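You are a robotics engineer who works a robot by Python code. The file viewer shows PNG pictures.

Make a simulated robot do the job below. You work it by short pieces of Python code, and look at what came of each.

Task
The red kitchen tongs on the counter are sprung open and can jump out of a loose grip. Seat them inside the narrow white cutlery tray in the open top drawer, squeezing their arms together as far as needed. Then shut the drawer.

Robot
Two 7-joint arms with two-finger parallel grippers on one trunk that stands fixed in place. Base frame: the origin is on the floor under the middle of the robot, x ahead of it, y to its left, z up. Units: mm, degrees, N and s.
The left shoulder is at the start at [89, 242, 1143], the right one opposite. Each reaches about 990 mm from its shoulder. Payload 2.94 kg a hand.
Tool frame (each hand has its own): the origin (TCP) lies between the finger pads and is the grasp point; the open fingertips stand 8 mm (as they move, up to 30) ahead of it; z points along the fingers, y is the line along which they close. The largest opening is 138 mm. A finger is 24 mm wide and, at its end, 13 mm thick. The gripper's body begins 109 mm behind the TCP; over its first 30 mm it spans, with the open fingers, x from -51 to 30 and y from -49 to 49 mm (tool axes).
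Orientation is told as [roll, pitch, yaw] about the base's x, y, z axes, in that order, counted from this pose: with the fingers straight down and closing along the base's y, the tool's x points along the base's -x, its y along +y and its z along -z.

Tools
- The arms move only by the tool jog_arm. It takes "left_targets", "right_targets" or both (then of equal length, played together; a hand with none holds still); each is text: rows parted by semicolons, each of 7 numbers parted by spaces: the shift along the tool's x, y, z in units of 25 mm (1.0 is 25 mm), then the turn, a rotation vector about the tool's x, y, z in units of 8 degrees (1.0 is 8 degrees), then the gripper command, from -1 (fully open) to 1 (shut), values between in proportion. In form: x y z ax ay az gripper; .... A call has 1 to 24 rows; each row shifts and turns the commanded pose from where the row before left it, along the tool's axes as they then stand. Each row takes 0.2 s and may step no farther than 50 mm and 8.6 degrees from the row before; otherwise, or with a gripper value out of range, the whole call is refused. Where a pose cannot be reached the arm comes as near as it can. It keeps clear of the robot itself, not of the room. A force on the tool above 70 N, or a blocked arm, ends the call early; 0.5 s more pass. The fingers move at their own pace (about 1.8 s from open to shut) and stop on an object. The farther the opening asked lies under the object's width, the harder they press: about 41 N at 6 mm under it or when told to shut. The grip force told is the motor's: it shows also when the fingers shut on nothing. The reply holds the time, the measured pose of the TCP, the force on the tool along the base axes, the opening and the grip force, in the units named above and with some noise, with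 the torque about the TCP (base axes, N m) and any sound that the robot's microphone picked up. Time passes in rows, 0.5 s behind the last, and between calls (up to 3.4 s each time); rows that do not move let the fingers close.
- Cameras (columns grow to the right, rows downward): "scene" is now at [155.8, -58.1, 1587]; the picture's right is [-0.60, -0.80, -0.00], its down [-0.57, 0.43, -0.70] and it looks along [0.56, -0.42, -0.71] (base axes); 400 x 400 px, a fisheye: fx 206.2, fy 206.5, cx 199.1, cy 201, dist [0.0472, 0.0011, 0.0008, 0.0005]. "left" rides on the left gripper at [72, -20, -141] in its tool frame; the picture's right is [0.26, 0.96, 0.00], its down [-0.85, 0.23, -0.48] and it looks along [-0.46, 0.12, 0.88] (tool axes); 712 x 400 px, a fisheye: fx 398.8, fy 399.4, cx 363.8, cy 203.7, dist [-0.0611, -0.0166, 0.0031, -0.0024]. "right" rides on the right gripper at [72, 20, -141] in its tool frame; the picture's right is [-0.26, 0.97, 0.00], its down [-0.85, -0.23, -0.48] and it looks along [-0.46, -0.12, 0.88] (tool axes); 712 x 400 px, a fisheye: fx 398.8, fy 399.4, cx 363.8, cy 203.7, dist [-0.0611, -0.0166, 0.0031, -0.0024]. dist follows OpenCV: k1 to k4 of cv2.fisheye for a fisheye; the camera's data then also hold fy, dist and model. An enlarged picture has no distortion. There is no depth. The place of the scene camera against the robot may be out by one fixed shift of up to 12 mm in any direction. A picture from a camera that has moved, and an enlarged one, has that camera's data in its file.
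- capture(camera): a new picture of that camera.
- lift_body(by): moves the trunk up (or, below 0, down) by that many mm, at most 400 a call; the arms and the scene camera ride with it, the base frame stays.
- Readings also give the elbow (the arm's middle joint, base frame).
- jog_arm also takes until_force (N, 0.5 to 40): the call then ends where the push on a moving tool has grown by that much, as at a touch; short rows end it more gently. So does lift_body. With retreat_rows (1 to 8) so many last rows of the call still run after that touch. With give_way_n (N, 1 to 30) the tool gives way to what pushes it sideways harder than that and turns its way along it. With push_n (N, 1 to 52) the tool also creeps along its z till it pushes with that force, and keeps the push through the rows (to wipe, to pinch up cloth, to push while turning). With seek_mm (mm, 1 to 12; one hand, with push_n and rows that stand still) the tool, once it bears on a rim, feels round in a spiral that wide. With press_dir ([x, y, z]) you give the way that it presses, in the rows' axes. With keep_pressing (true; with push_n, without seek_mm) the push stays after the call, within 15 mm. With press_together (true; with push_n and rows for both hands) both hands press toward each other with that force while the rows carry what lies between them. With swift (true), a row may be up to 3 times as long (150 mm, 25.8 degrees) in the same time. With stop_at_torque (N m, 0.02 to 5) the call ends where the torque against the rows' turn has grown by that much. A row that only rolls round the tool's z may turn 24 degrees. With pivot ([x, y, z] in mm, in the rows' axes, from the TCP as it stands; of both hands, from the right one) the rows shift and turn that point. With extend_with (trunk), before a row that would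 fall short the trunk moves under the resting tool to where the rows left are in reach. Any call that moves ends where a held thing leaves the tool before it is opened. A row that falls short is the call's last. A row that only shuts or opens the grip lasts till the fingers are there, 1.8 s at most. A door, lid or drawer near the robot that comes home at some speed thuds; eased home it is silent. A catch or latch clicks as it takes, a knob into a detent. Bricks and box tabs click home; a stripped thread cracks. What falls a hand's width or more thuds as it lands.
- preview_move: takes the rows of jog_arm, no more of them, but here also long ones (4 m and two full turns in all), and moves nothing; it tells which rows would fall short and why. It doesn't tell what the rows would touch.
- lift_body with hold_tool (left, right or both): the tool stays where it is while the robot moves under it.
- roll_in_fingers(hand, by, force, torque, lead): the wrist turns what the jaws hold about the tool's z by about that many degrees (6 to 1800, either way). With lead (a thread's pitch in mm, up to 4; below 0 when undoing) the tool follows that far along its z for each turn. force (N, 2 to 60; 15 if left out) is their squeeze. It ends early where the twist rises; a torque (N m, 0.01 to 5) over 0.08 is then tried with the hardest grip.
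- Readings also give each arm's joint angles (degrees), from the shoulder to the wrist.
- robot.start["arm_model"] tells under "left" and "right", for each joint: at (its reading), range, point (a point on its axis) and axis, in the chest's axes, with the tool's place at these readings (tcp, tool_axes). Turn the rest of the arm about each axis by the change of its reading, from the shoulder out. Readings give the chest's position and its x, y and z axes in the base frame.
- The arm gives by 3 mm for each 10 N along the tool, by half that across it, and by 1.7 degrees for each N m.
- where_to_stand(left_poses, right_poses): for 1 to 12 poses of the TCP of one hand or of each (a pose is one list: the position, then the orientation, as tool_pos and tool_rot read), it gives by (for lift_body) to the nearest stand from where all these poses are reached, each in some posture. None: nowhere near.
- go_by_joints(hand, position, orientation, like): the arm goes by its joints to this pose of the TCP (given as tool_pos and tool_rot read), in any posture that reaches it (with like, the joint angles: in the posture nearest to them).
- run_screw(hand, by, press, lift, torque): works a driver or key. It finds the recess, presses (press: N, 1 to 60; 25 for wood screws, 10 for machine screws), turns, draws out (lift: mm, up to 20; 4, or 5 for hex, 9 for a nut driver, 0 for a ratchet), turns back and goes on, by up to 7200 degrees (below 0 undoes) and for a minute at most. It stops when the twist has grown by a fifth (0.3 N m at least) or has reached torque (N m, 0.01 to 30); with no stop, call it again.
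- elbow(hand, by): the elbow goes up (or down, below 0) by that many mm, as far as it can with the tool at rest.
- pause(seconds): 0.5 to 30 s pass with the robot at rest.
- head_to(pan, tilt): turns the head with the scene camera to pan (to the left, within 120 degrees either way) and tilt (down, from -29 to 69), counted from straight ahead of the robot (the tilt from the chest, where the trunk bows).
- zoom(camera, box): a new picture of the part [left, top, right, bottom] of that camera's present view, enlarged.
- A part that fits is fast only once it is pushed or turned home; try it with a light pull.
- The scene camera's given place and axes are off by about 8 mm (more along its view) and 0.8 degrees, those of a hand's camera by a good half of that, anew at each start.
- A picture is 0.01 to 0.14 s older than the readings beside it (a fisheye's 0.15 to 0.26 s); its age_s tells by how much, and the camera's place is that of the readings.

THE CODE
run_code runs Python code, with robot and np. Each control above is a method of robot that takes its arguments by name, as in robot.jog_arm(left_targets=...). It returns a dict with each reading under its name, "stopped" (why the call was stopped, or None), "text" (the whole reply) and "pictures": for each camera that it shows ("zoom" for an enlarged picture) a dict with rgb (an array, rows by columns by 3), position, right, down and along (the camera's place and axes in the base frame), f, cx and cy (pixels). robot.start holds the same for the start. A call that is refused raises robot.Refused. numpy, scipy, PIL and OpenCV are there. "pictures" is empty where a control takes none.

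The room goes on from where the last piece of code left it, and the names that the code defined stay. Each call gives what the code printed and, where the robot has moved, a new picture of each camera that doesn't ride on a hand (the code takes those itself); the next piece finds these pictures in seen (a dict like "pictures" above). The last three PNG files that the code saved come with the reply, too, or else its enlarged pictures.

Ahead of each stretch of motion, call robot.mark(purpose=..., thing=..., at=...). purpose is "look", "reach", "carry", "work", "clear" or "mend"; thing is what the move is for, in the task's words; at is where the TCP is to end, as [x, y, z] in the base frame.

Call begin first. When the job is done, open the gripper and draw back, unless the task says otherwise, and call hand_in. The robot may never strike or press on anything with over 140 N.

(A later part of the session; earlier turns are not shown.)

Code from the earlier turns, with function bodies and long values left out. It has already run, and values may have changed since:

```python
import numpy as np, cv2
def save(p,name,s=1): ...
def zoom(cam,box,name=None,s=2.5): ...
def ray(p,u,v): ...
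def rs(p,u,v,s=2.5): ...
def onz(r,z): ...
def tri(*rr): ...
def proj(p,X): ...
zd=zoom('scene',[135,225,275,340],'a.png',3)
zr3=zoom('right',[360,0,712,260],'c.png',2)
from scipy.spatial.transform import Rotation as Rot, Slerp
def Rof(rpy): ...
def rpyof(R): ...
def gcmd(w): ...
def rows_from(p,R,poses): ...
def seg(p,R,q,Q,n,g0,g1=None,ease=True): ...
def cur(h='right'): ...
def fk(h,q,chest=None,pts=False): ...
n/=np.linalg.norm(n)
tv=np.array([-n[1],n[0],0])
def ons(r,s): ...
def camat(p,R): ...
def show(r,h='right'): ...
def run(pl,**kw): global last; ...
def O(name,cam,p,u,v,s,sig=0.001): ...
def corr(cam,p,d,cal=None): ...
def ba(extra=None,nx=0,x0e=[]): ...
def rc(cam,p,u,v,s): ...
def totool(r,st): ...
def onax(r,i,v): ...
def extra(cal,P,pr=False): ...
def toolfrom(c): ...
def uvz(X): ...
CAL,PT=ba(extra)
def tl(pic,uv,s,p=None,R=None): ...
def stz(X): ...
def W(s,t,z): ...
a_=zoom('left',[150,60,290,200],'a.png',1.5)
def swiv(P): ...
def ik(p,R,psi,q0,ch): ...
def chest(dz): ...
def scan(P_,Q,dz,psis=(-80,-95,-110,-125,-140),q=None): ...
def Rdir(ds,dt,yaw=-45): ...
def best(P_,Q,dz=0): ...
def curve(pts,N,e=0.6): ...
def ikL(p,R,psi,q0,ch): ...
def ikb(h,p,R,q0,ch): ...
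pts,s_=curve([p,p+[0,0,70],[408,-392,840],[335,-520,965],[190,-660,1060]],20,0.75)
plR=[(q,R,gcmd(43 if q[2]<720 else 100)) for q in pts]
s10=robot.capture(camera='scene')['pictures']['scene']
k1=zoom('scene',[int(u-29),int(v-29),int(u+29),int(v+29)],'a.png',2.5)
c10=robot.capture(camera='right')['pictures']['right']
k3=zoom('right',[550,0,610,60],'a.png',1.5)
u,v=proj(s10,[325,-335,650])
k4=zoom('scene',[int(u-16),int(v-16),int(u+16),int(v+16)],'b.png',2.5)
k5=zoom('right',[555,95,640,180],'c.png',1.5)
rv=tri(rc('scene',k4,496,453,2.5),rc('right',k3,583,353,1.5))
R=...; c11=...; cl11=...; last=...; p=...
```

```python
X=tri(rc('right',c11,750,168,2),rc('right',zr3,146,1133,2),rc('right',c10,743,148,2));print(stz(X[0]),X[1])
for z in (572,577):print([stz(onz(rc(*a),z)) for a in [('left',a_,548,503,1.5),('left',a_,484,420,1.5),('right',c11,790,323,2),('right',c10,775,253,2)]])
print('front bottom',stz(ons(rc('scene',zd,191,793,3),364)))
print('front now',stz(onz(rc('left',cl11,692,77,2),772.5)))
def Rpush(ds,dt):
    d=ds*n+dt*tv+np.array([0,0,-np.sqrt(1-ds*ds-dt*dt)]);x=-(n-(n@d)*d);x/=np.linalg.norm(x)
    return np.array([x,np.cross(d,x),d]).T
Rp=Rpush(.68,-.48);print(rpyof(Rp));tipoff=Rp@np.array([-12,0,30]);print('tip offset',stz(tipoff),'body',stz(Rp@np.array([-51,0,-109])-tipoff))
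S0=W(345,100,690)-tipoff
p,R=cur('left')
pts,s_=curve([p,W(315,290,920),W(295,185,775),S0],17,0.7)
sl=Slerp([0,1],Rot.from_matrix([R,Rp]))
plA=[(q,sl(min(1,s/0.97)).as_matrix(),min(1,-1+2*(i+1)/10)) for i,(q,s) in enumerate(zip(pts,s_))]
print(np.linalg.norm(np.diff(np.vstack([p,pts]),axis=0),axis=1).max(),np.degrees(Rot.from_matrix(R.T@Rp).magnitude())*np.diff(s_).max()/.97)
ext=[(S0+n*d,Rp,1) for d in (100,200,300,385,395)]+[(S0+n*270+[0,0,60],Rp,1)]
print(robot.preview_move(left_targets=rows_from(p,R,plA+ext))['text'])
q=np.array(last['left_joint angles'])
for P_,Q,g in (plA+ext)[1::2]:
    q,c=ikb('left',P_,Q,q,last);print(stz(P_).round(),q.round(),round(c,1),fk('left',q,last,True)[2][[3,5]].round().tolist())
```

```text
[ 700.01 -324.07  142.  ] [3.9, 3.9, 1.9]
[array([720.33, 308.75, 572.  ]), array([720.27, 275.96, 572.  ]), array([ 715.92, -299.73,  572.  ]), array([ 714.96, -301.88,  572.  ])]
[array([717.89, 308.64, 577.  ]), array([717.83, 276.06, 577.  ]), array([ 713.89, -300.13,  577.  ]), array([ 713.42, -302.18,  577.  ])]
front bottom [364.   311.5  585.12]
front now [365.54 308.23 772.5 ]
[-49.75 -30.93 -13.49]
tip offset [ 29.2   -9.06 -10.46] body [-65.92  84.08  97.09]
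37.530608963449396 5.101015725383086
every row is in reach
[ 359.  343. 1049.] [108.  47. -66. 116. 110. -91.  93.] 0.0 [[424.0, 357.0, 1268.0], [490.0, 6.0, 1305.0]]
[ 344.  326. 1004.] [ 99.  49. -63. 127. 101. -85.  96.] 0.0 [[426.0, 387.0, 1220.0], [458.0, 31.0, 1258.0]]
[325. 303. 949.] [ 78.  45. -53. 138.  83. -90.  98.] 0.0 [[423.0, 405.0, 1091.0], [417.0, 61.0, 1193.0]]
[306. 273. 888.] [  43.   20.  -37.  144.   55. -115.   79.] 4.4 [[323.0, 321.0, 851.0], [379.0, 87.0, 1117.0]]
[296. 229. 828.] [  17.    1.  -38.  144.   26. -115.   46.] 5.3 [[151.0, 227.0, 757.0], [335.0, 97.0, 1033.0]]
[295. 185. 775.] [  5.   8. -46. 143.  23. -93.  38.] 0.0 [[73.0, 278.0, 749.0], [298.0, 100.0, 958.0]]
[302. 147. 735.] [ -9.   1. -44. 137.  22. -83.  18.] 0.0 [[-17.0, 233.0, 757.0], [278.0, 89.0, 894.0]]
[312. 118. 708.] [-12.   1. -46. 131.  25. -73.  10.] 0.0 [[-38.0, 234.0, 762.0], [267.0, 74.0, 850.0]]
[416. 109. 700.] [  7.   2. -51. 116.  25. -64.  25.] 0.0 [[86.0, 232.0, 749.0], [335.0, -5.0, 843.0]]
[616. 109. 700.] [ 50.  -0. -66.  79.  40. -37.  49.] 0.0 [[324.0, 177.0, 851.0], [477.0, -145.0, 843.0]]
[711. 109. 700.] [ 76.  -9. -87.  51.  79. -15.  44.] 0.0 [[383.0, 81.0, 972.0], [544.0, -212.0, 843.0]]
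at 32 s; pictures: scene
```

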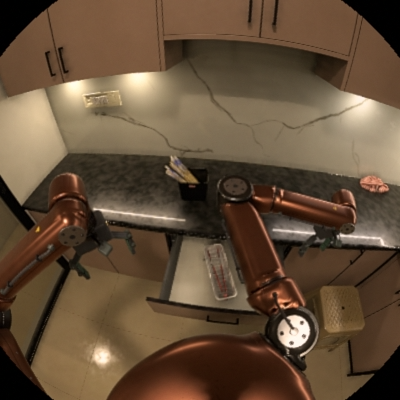

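```python
p,R=cur('left')
pts,s_=curve([p,W(335,245,915),W(305,155,775),S0],15,0.7)
plA=[(q,sl(s**1.35).as_matrix(),min(1,-1+2*(i+1)/9)) for i,(q,s) in enumerate(zip(pts,s_))]
Sh=fk('left',last['left_joint angles'],pts=True)[2][1]
dw=[round(np.linalg.norm(q-257*Q[:,2]-Sh)) for q,Q,g in plA];print(dw)
print([stz(q+Q@np.array([-12,0,30])).round().tolist() for q,Q,g in plA])
pv=robot.preview_move(left_targets=rows_from(p,R,plA+ext))['text'];print(pv)
def runL(pl,**kw):
    global last
    p,R=cur('left')
    last=robot.jog_arm(left_targets=rows_from(p,R,pl),**kw);show(last,'left');print([l for l in last['text'].split('\n') if not l.startswith(('left','right','chest','trunk','head','t:'))]);p,R=cur('left');print('tip',stz(p+R@np.array([-12,0,30])));return last
if pv.startswith('every') and min(dw)>350:
    robot.mark(purpose='reach',thing='drawer',at=S0.tolist())
    runL(plA)
    cl12=robot.capture(camera='left')['pictures']['left'];save(cl12,'a.png',1.5)
    zoom('scene',[120,200,280,360],'b.png',2.5)
```

```text
[515, 500, 479, 453, 424, 394, 365, 338, 319, 312, 318, 335, 356, 376, 390]
[[375.0, 354.0, 1035.0], [372.0, 342.0, 1018.0], [369.0, 327.0, 997.0], [365.0, 308.0, 971.0], [361.0, 288.0, 943.0], [356.0, 266.0, 912.0], [352.0, 242.0, 880.0], [345.0, 218.0, 848.0], [338.0, 194.0, 817.0], [333.0, 172.0, 788.0], [332.0, 152.0, 760.0], [334.0, 135.0, 736.0], [338.0, 119.0, 716.0], [342.0, 108.0, 700.0], [345.0, 100.0, 690.0]]
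left hand would fall short: row 11, 12, 13, 14, 15 (row 11: the arm would meet the robot's body; short by 29.0 mm and 5.0 degrees; another posture of the arm reaches the last pose; with extend_with the robot looks for a place from which the rows are in reach)
at 32 s; pictures: scene
```

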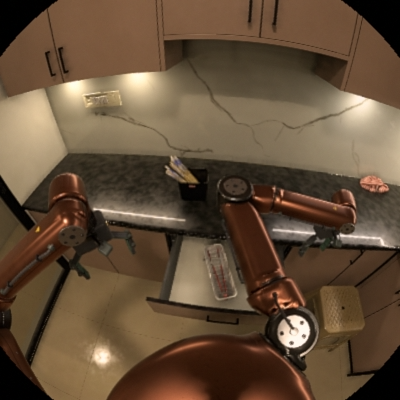

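```python
TIP=np.array([-12,0,30.])
Ra=Rpush(.3,-.3);Rb=Rpush(.62,-.46);S0=W(345,100,690)-Ra@TIP
p,R=cur('left');sl=Slerp([0,1],Rot.from_matrix([R,Ra]));slb=Slerp([0,1],Rot.from_matrix([Ra,Rb]))
pts,s_=curve([p,W(330,250,925),W(312,160,785),S0],14,0.7)
plA=[(q,sl(s).as_matrix(),min(1,-1+2*(i+1)/8)) for i,(q,s) in enumerate(zip(pts,s_))]
def pushpose(s):
    Q=slb(float(np.clip((s-345)/(660-345),0,1))).as_matrix();return (W(s,100,690)-Q@TIP,Q,1)
ext=[pushpose(s) for s in (420,500,580,660,730)]
dw=[round(np.linalg.norm(q-257*Q[:,2]-Sh)) for q,Q,g in plA+ext];print(dw)
print([stz(q+Q@TIP).round().tolist() for q,Q,g in plA])
pv=robot.preview_move(left_targets=rows_from(p,R,plA+ext))['text'];print(pv)
if pv.startswith('every') and min(dw)>350:
    robot.mark(purpose='reach',thing='drawer',at=S0.tolist())
    runL(plA)
    cl12=robot.capture(camera='left')['pictures']['left'];save(cl12,'a.png',1.5)
    zoom('scene',[120,200,280,360],'b.png',2.5)
```

```text
[513, 495, 473, 449, 425, 403, 385, 373, 367, 369, 378, 389, 401, 409, 460, 518, 579, 643, 707]
[[374.0, 353.0, 1034.0], [369.0, 340.0, 1017.0], [364.0, 323.0, 994.0], [358.0, 303.0, 966.0], [352.0, 281.0, 936.0], [346.0, 257.0, 903.0], [341.0, 232.0, 868.0], [336.0, 208.0, 833.0], [332.0, 184.0, 799.0], [331.0, 162.0, 768.0], [333.0, 142.0, 740.0], [337.0, 123.0, 718.0], [342.0, 109.0, 701.0], [345.0, 100.0, 690.0]]
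every row is in reach
stopped None t 35.1
{'left_tool_pos': [306.2, -149.7, 712.1], 'left_tool_rot': [-18.9, -16.5, -39.2], 'left_wrist_force': [0.7, 0.2, 0.5], 'left_ft_torque': [-0.03, 0.01, -0.01], 'left_grip_width': 0.0, 'left_grip_force': 29.9, 'left_joint angles': [65.9, 23.7, -92.0, 129.8, 39.7, -69.3, 81.5], 'left_elbow': [410.3, 298.9, 948.2], "left joints allow a turn about the tool's z of": [360.0, -140.0], 'chest position': [45.2, -0.5, 1124.4]}
[]
tip [343.25 101.52 688.29]
at 35 s; pictures: scene, a.png, b.png
```

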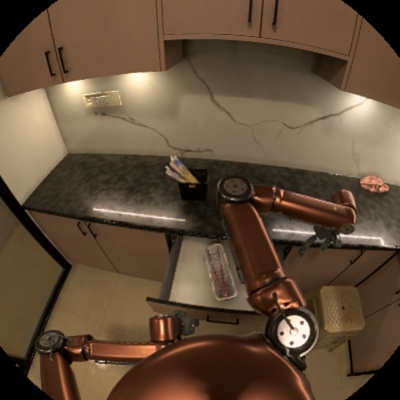

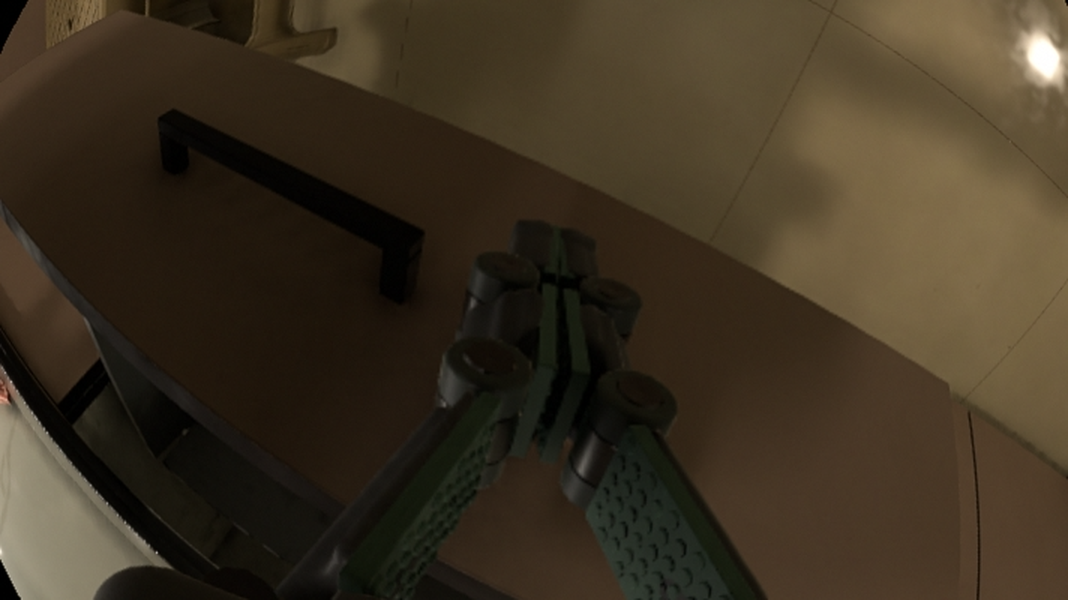

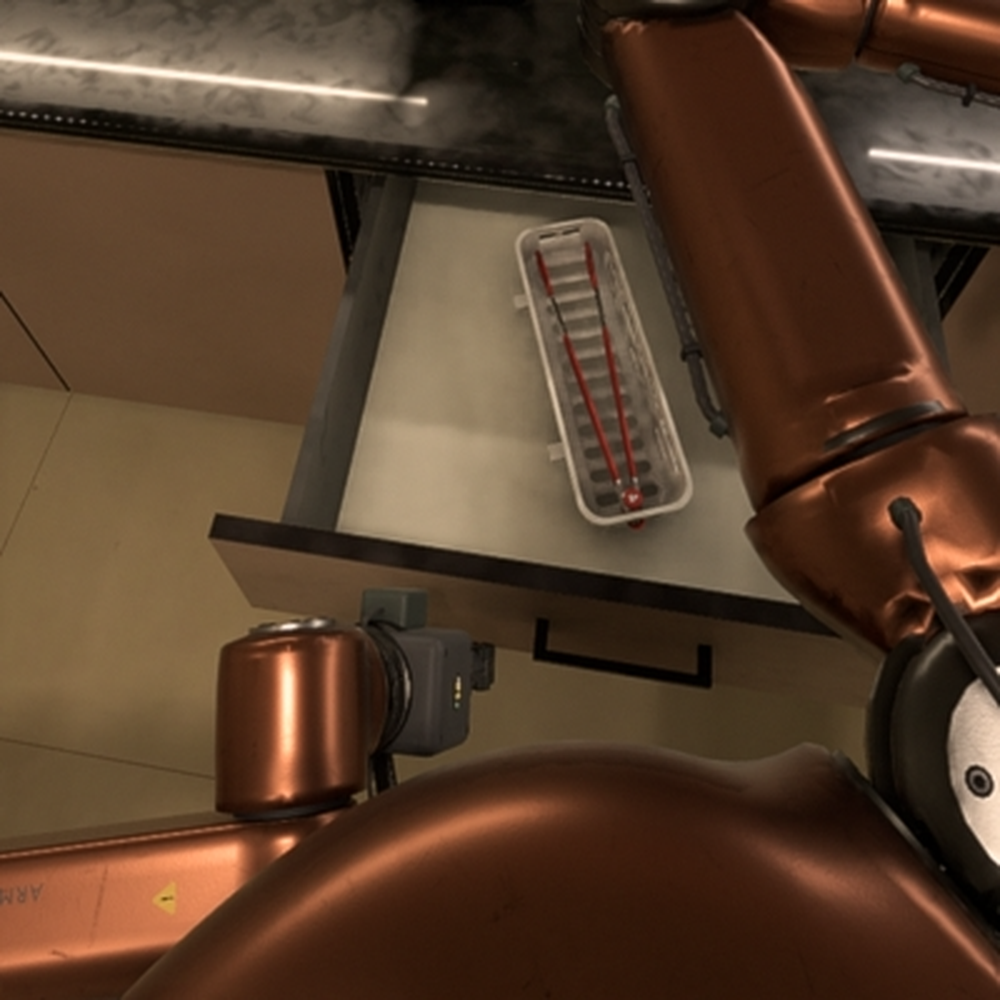

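```python
st=np.array([7,8,9,11,14,17,19,20,21,21,21,21,21,20,19,18,16,14,12,10,8,7,6,5],float);st*= (690-344)/st.sum()
plP=[pushpose(344+s) for s in np.cumsum(st)]
robot.mark(purpose='work',thing='drawer',at=pushpose(716)[0].tolist())
runL(plP)
zoom('scene',[120,190,280,350],'b.png',2.5)
save(robot.capture(camera='right')['pictures']['right'],'a.png',1.5)
```

```text
stopped None t 40.4
{'left_tool_pos': [546.7, -390.0, 704.3], 'left_tool_rot': [-43.0, -30.0, -19.8], 'left_wrist_force': [-2.2, 0.2, 1.1], 'left_ft_torque': [-0.01, -0.01, -0.03], 'left_grip_width': 0.0, 'left_grip_force': 34.0, 'left_joint angles': [70.8, -1.6, -81.3, 67.0, 57.2, -27.7, 55.9], 'left_elbow': [395.4, 132.8, 947.2], "left joints allow a turn about the tool's z of": [360.0, -130.0], 'chest position': [45.2, -0.9, 1124.4]}
[]
tip [690.81  98.46 691.3 ]
at 40 s; pictures: scene, b.png, a.png
```

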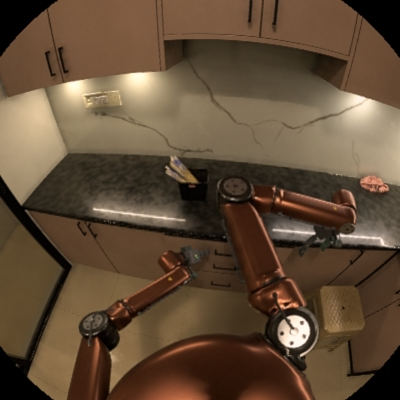

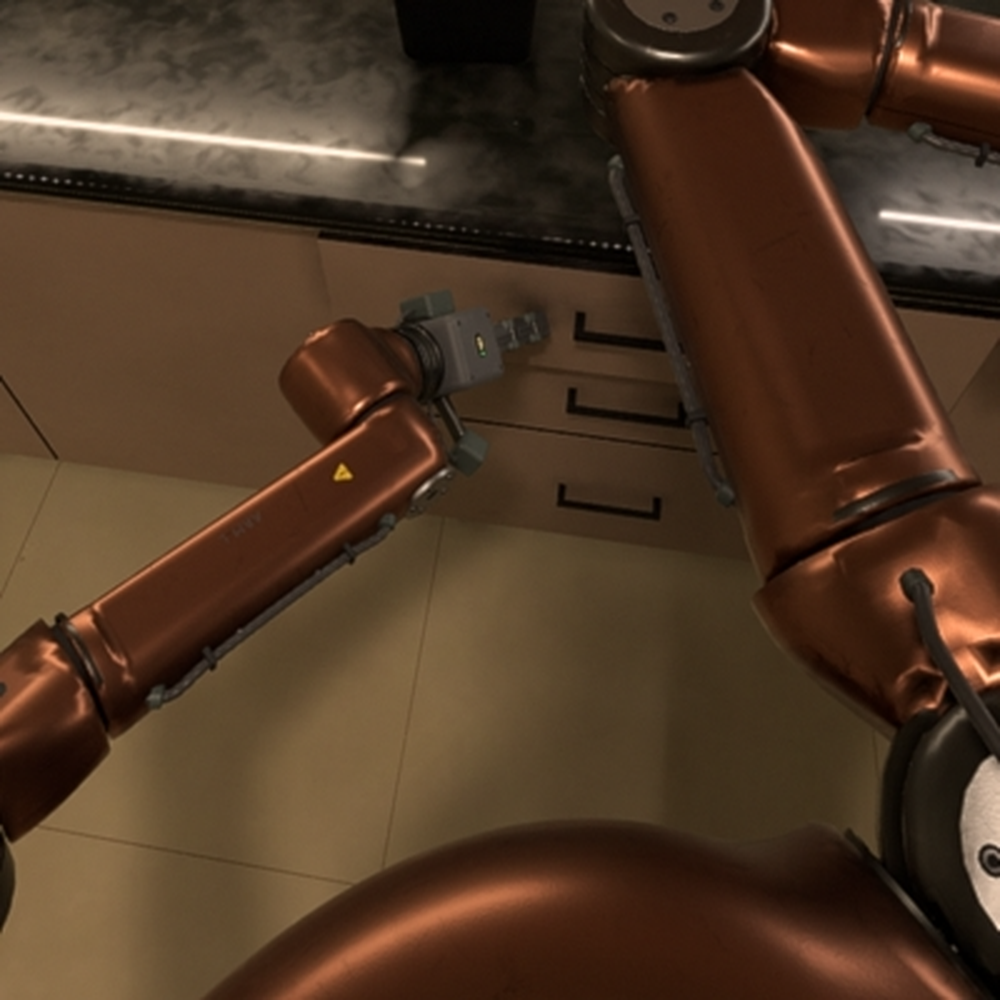

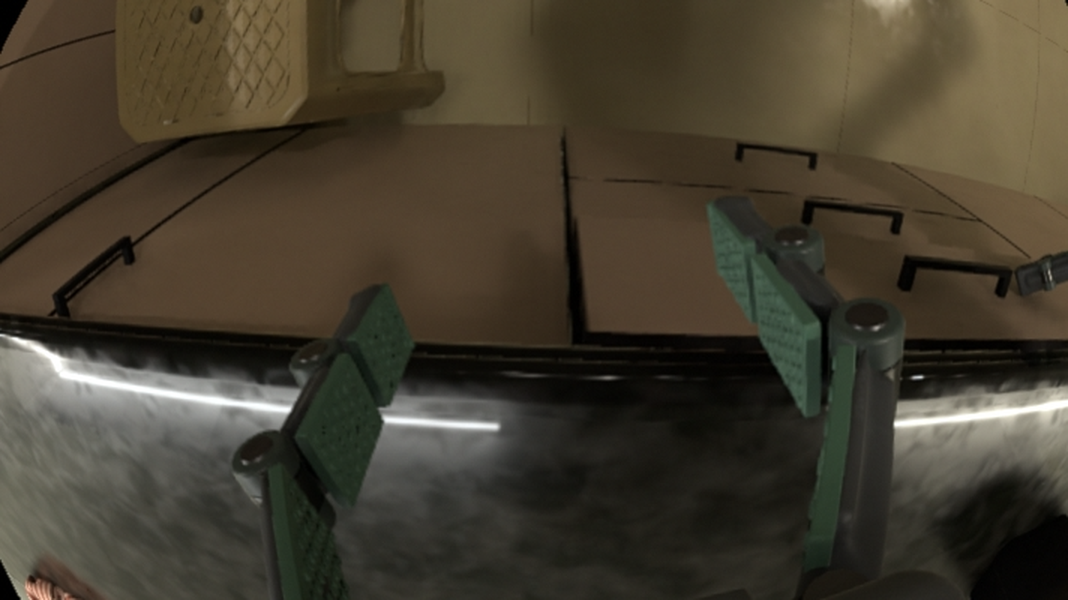

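```python
p,R=cur('left')
robot.mark(purpose='work',thing='drawer',at=(p+22*n).tolist())
runL([(p+n*d,R,1) for d in np.cumsum([4,4,4,3,3,3,3,3,3,3,3])],until_force=14)
zoom('right',[320,110,450,240],'a.png',1.5)
zoom('scene',[150,215,230,295],'b.png',2.5)
```

```text
stopped stopped in row 11 (left hand): the force on the tool changed by as much as was asked; the commanded pose now lies on the row's line, as far along as the tool got t 43.0
{'left_tool_pos': [564.7, -407.5, 703.3], 'left_tool_rot': [-43.0, -30.0, -19.8], 'left_wrist_force': [-1.8, 2.4, 0.9], 'left_ft_torque': [-0.01, -0.03, 0.02], 'left_grip_width': 0.0, 'left_grip_force': 35.0, 'left_joint angles': [74.6, -5.8, -82.4, 58.2, 67.8, -25.1, 48.3], 'left_elbow': [390.3, 101.5, 963.5], "left joints allow a turn about the tool's z of": [340.0, -140.0], 'chest position': [44.9, -0.2, 1124.9], 'heard': 'click'}
['heard: click', "stopped in row 11 (left hand): the force on the tool changed by as much as was asked; the commanded pose now lies on the row's line, as far along as the tool got"]
tip [715.92  98.7  690.3 ]
at 43 s; pictures: scene, a.png, b.png
```

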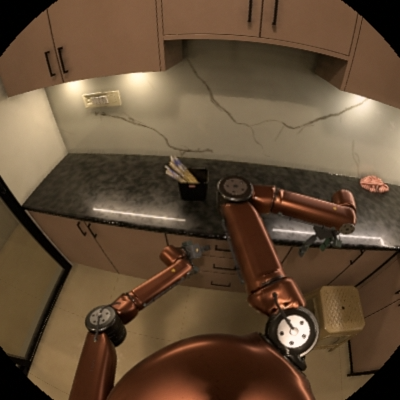

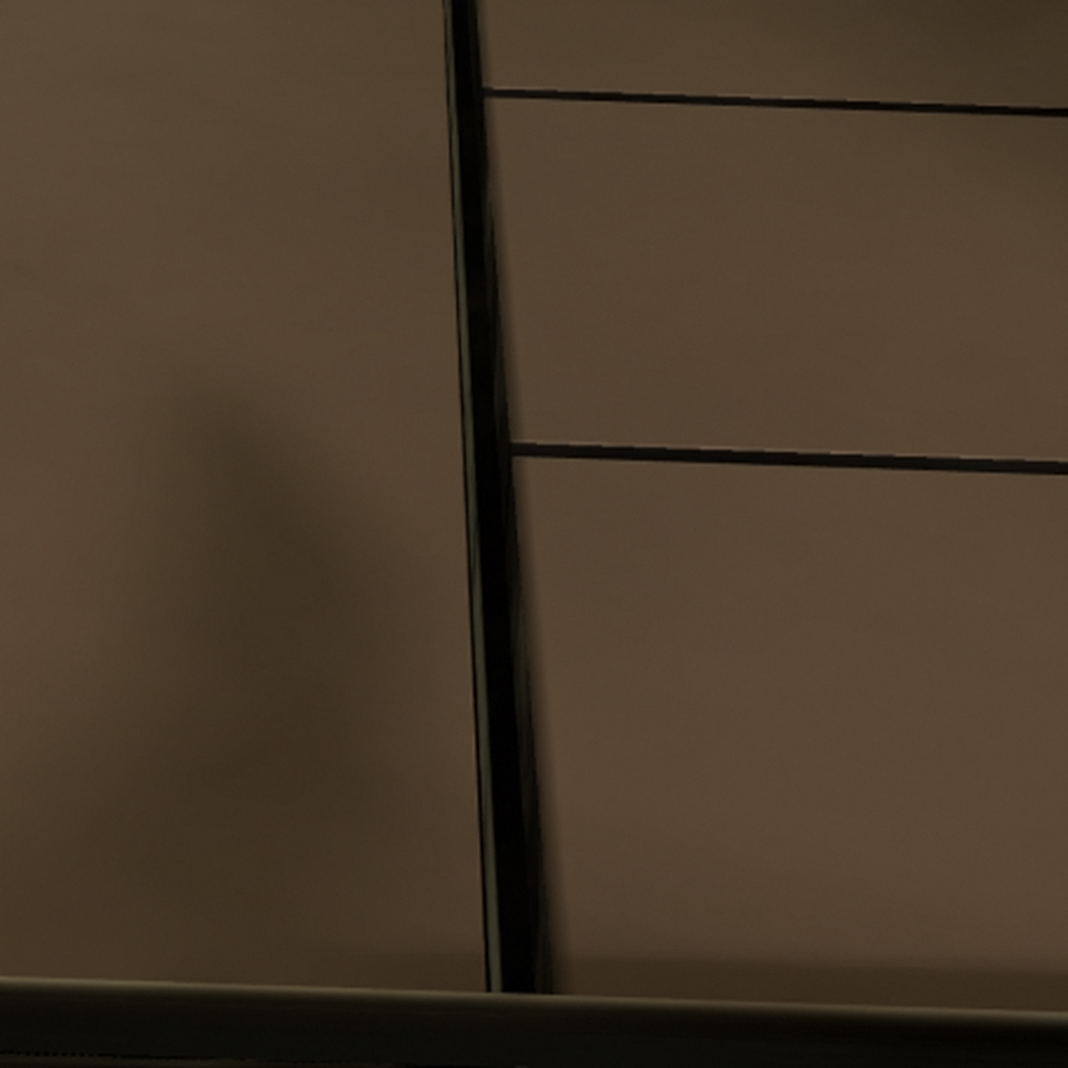

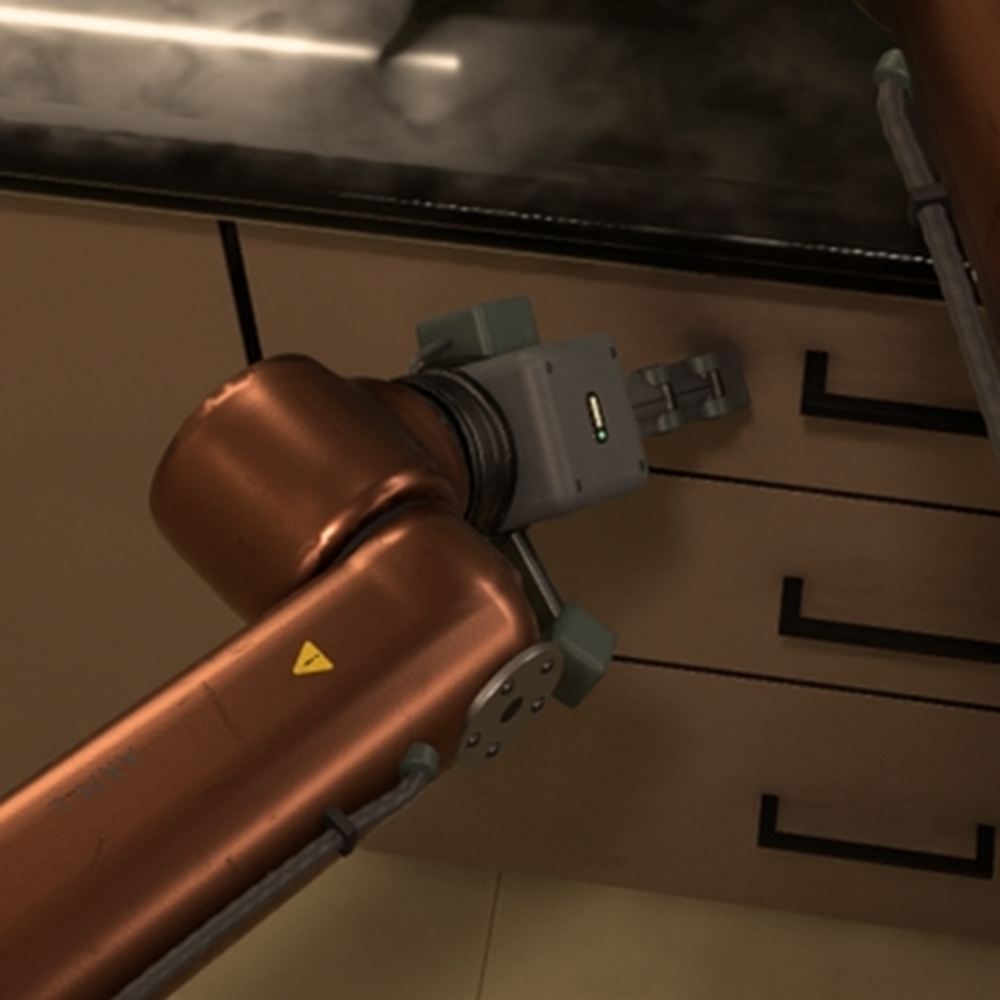

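```python
p,R=cur('left');E=p+W(-170,60,80)
pl=[(q,Q,max(-1,1-2*i/6)) for i,(q,Q,g) in enumerate(seg(p,R,E,R,10,1))]
pv=robot.preview_move(left_targets=rows_from(p,R,pl))['text'];print(pv)
if pv.startswith('every'):
    robot.mark(purpose='clear',thing='drawer',at=E.tolist())
    runL(pl)
zoom('right',[320,110,450,240],'a.png',1.2)
zoom('scene',[140,150,290,300],'b.png',2.5)
```

```text
every row is in reach
stopped None t 45.5
{'left_tool_pos': [486.9, -246.4, 783.8], 'left_tool_rot': [-42.7, -30.2, -20.0], 'left_wrist_force': [0.0, 0.5, -0.2], 'left_ft_torque': [-0.04, 0.01, -0.01], 'left_grip_width': 137.8, 'left_grip_force': 0.1, 'left_joint angles': [63.4, 23.5, -76.9, 109.1, 41.2, -42.2, 71.6], 'left_elbow': [403.5, 301.2, 939.0], "left joints allow a turn about the tool's z of": [360.0, -140.0], 'chest position': [45.1, -0.5, 1124.8]}
[]
tip [547.25 158.37 770.78]
at 46 s; pictures: scene, a.png, b.png
```

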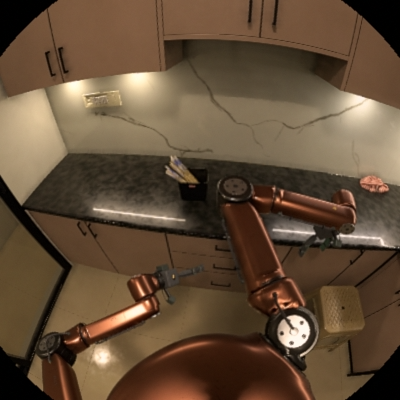

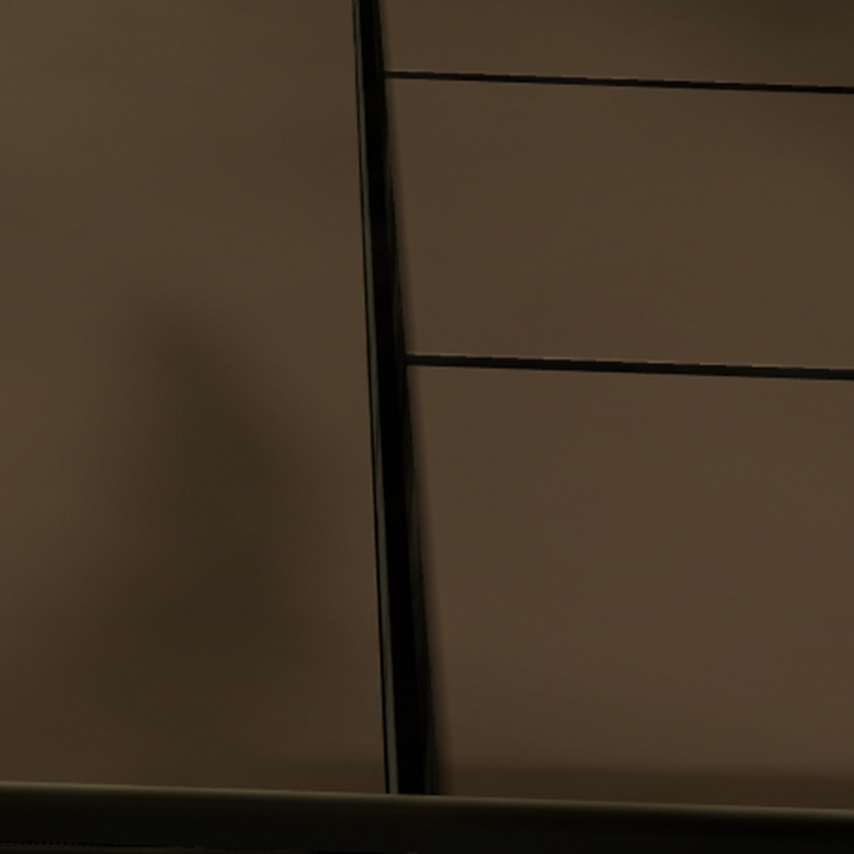

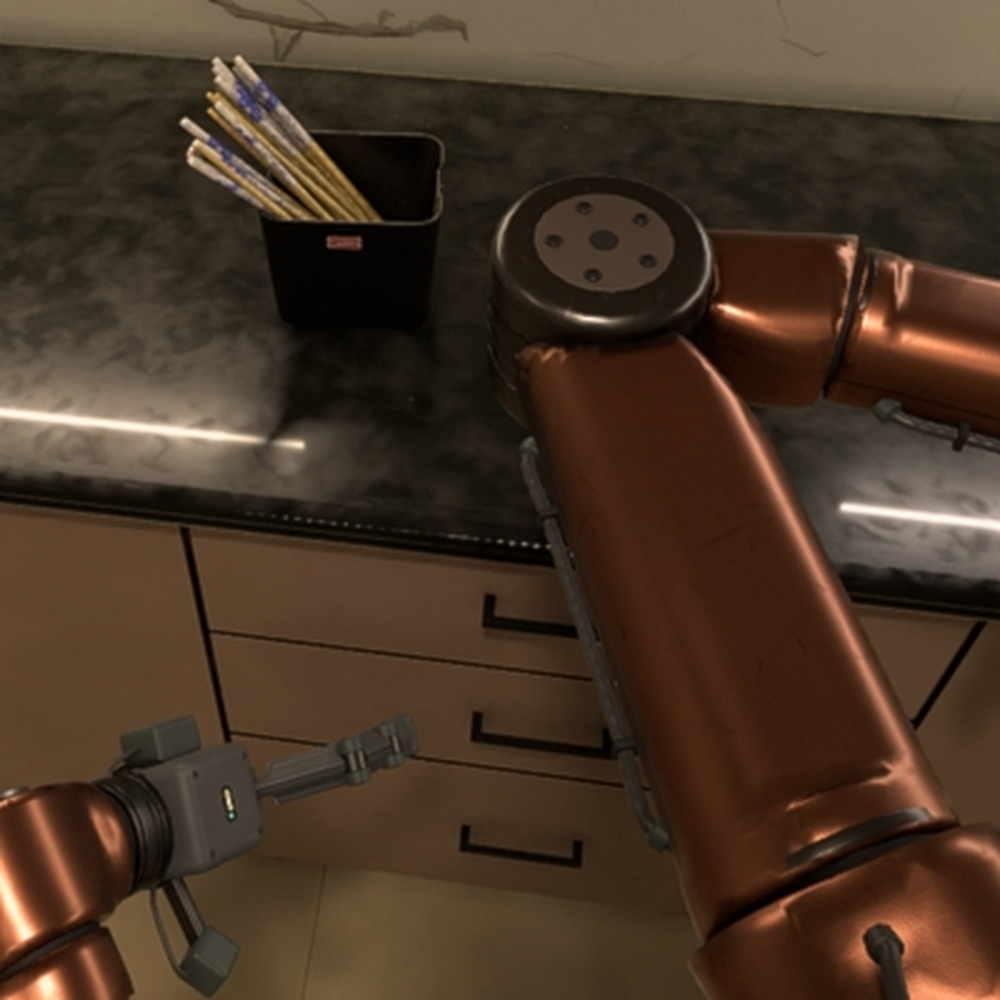

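Request:
hand_in()

```text
Handed in.
```

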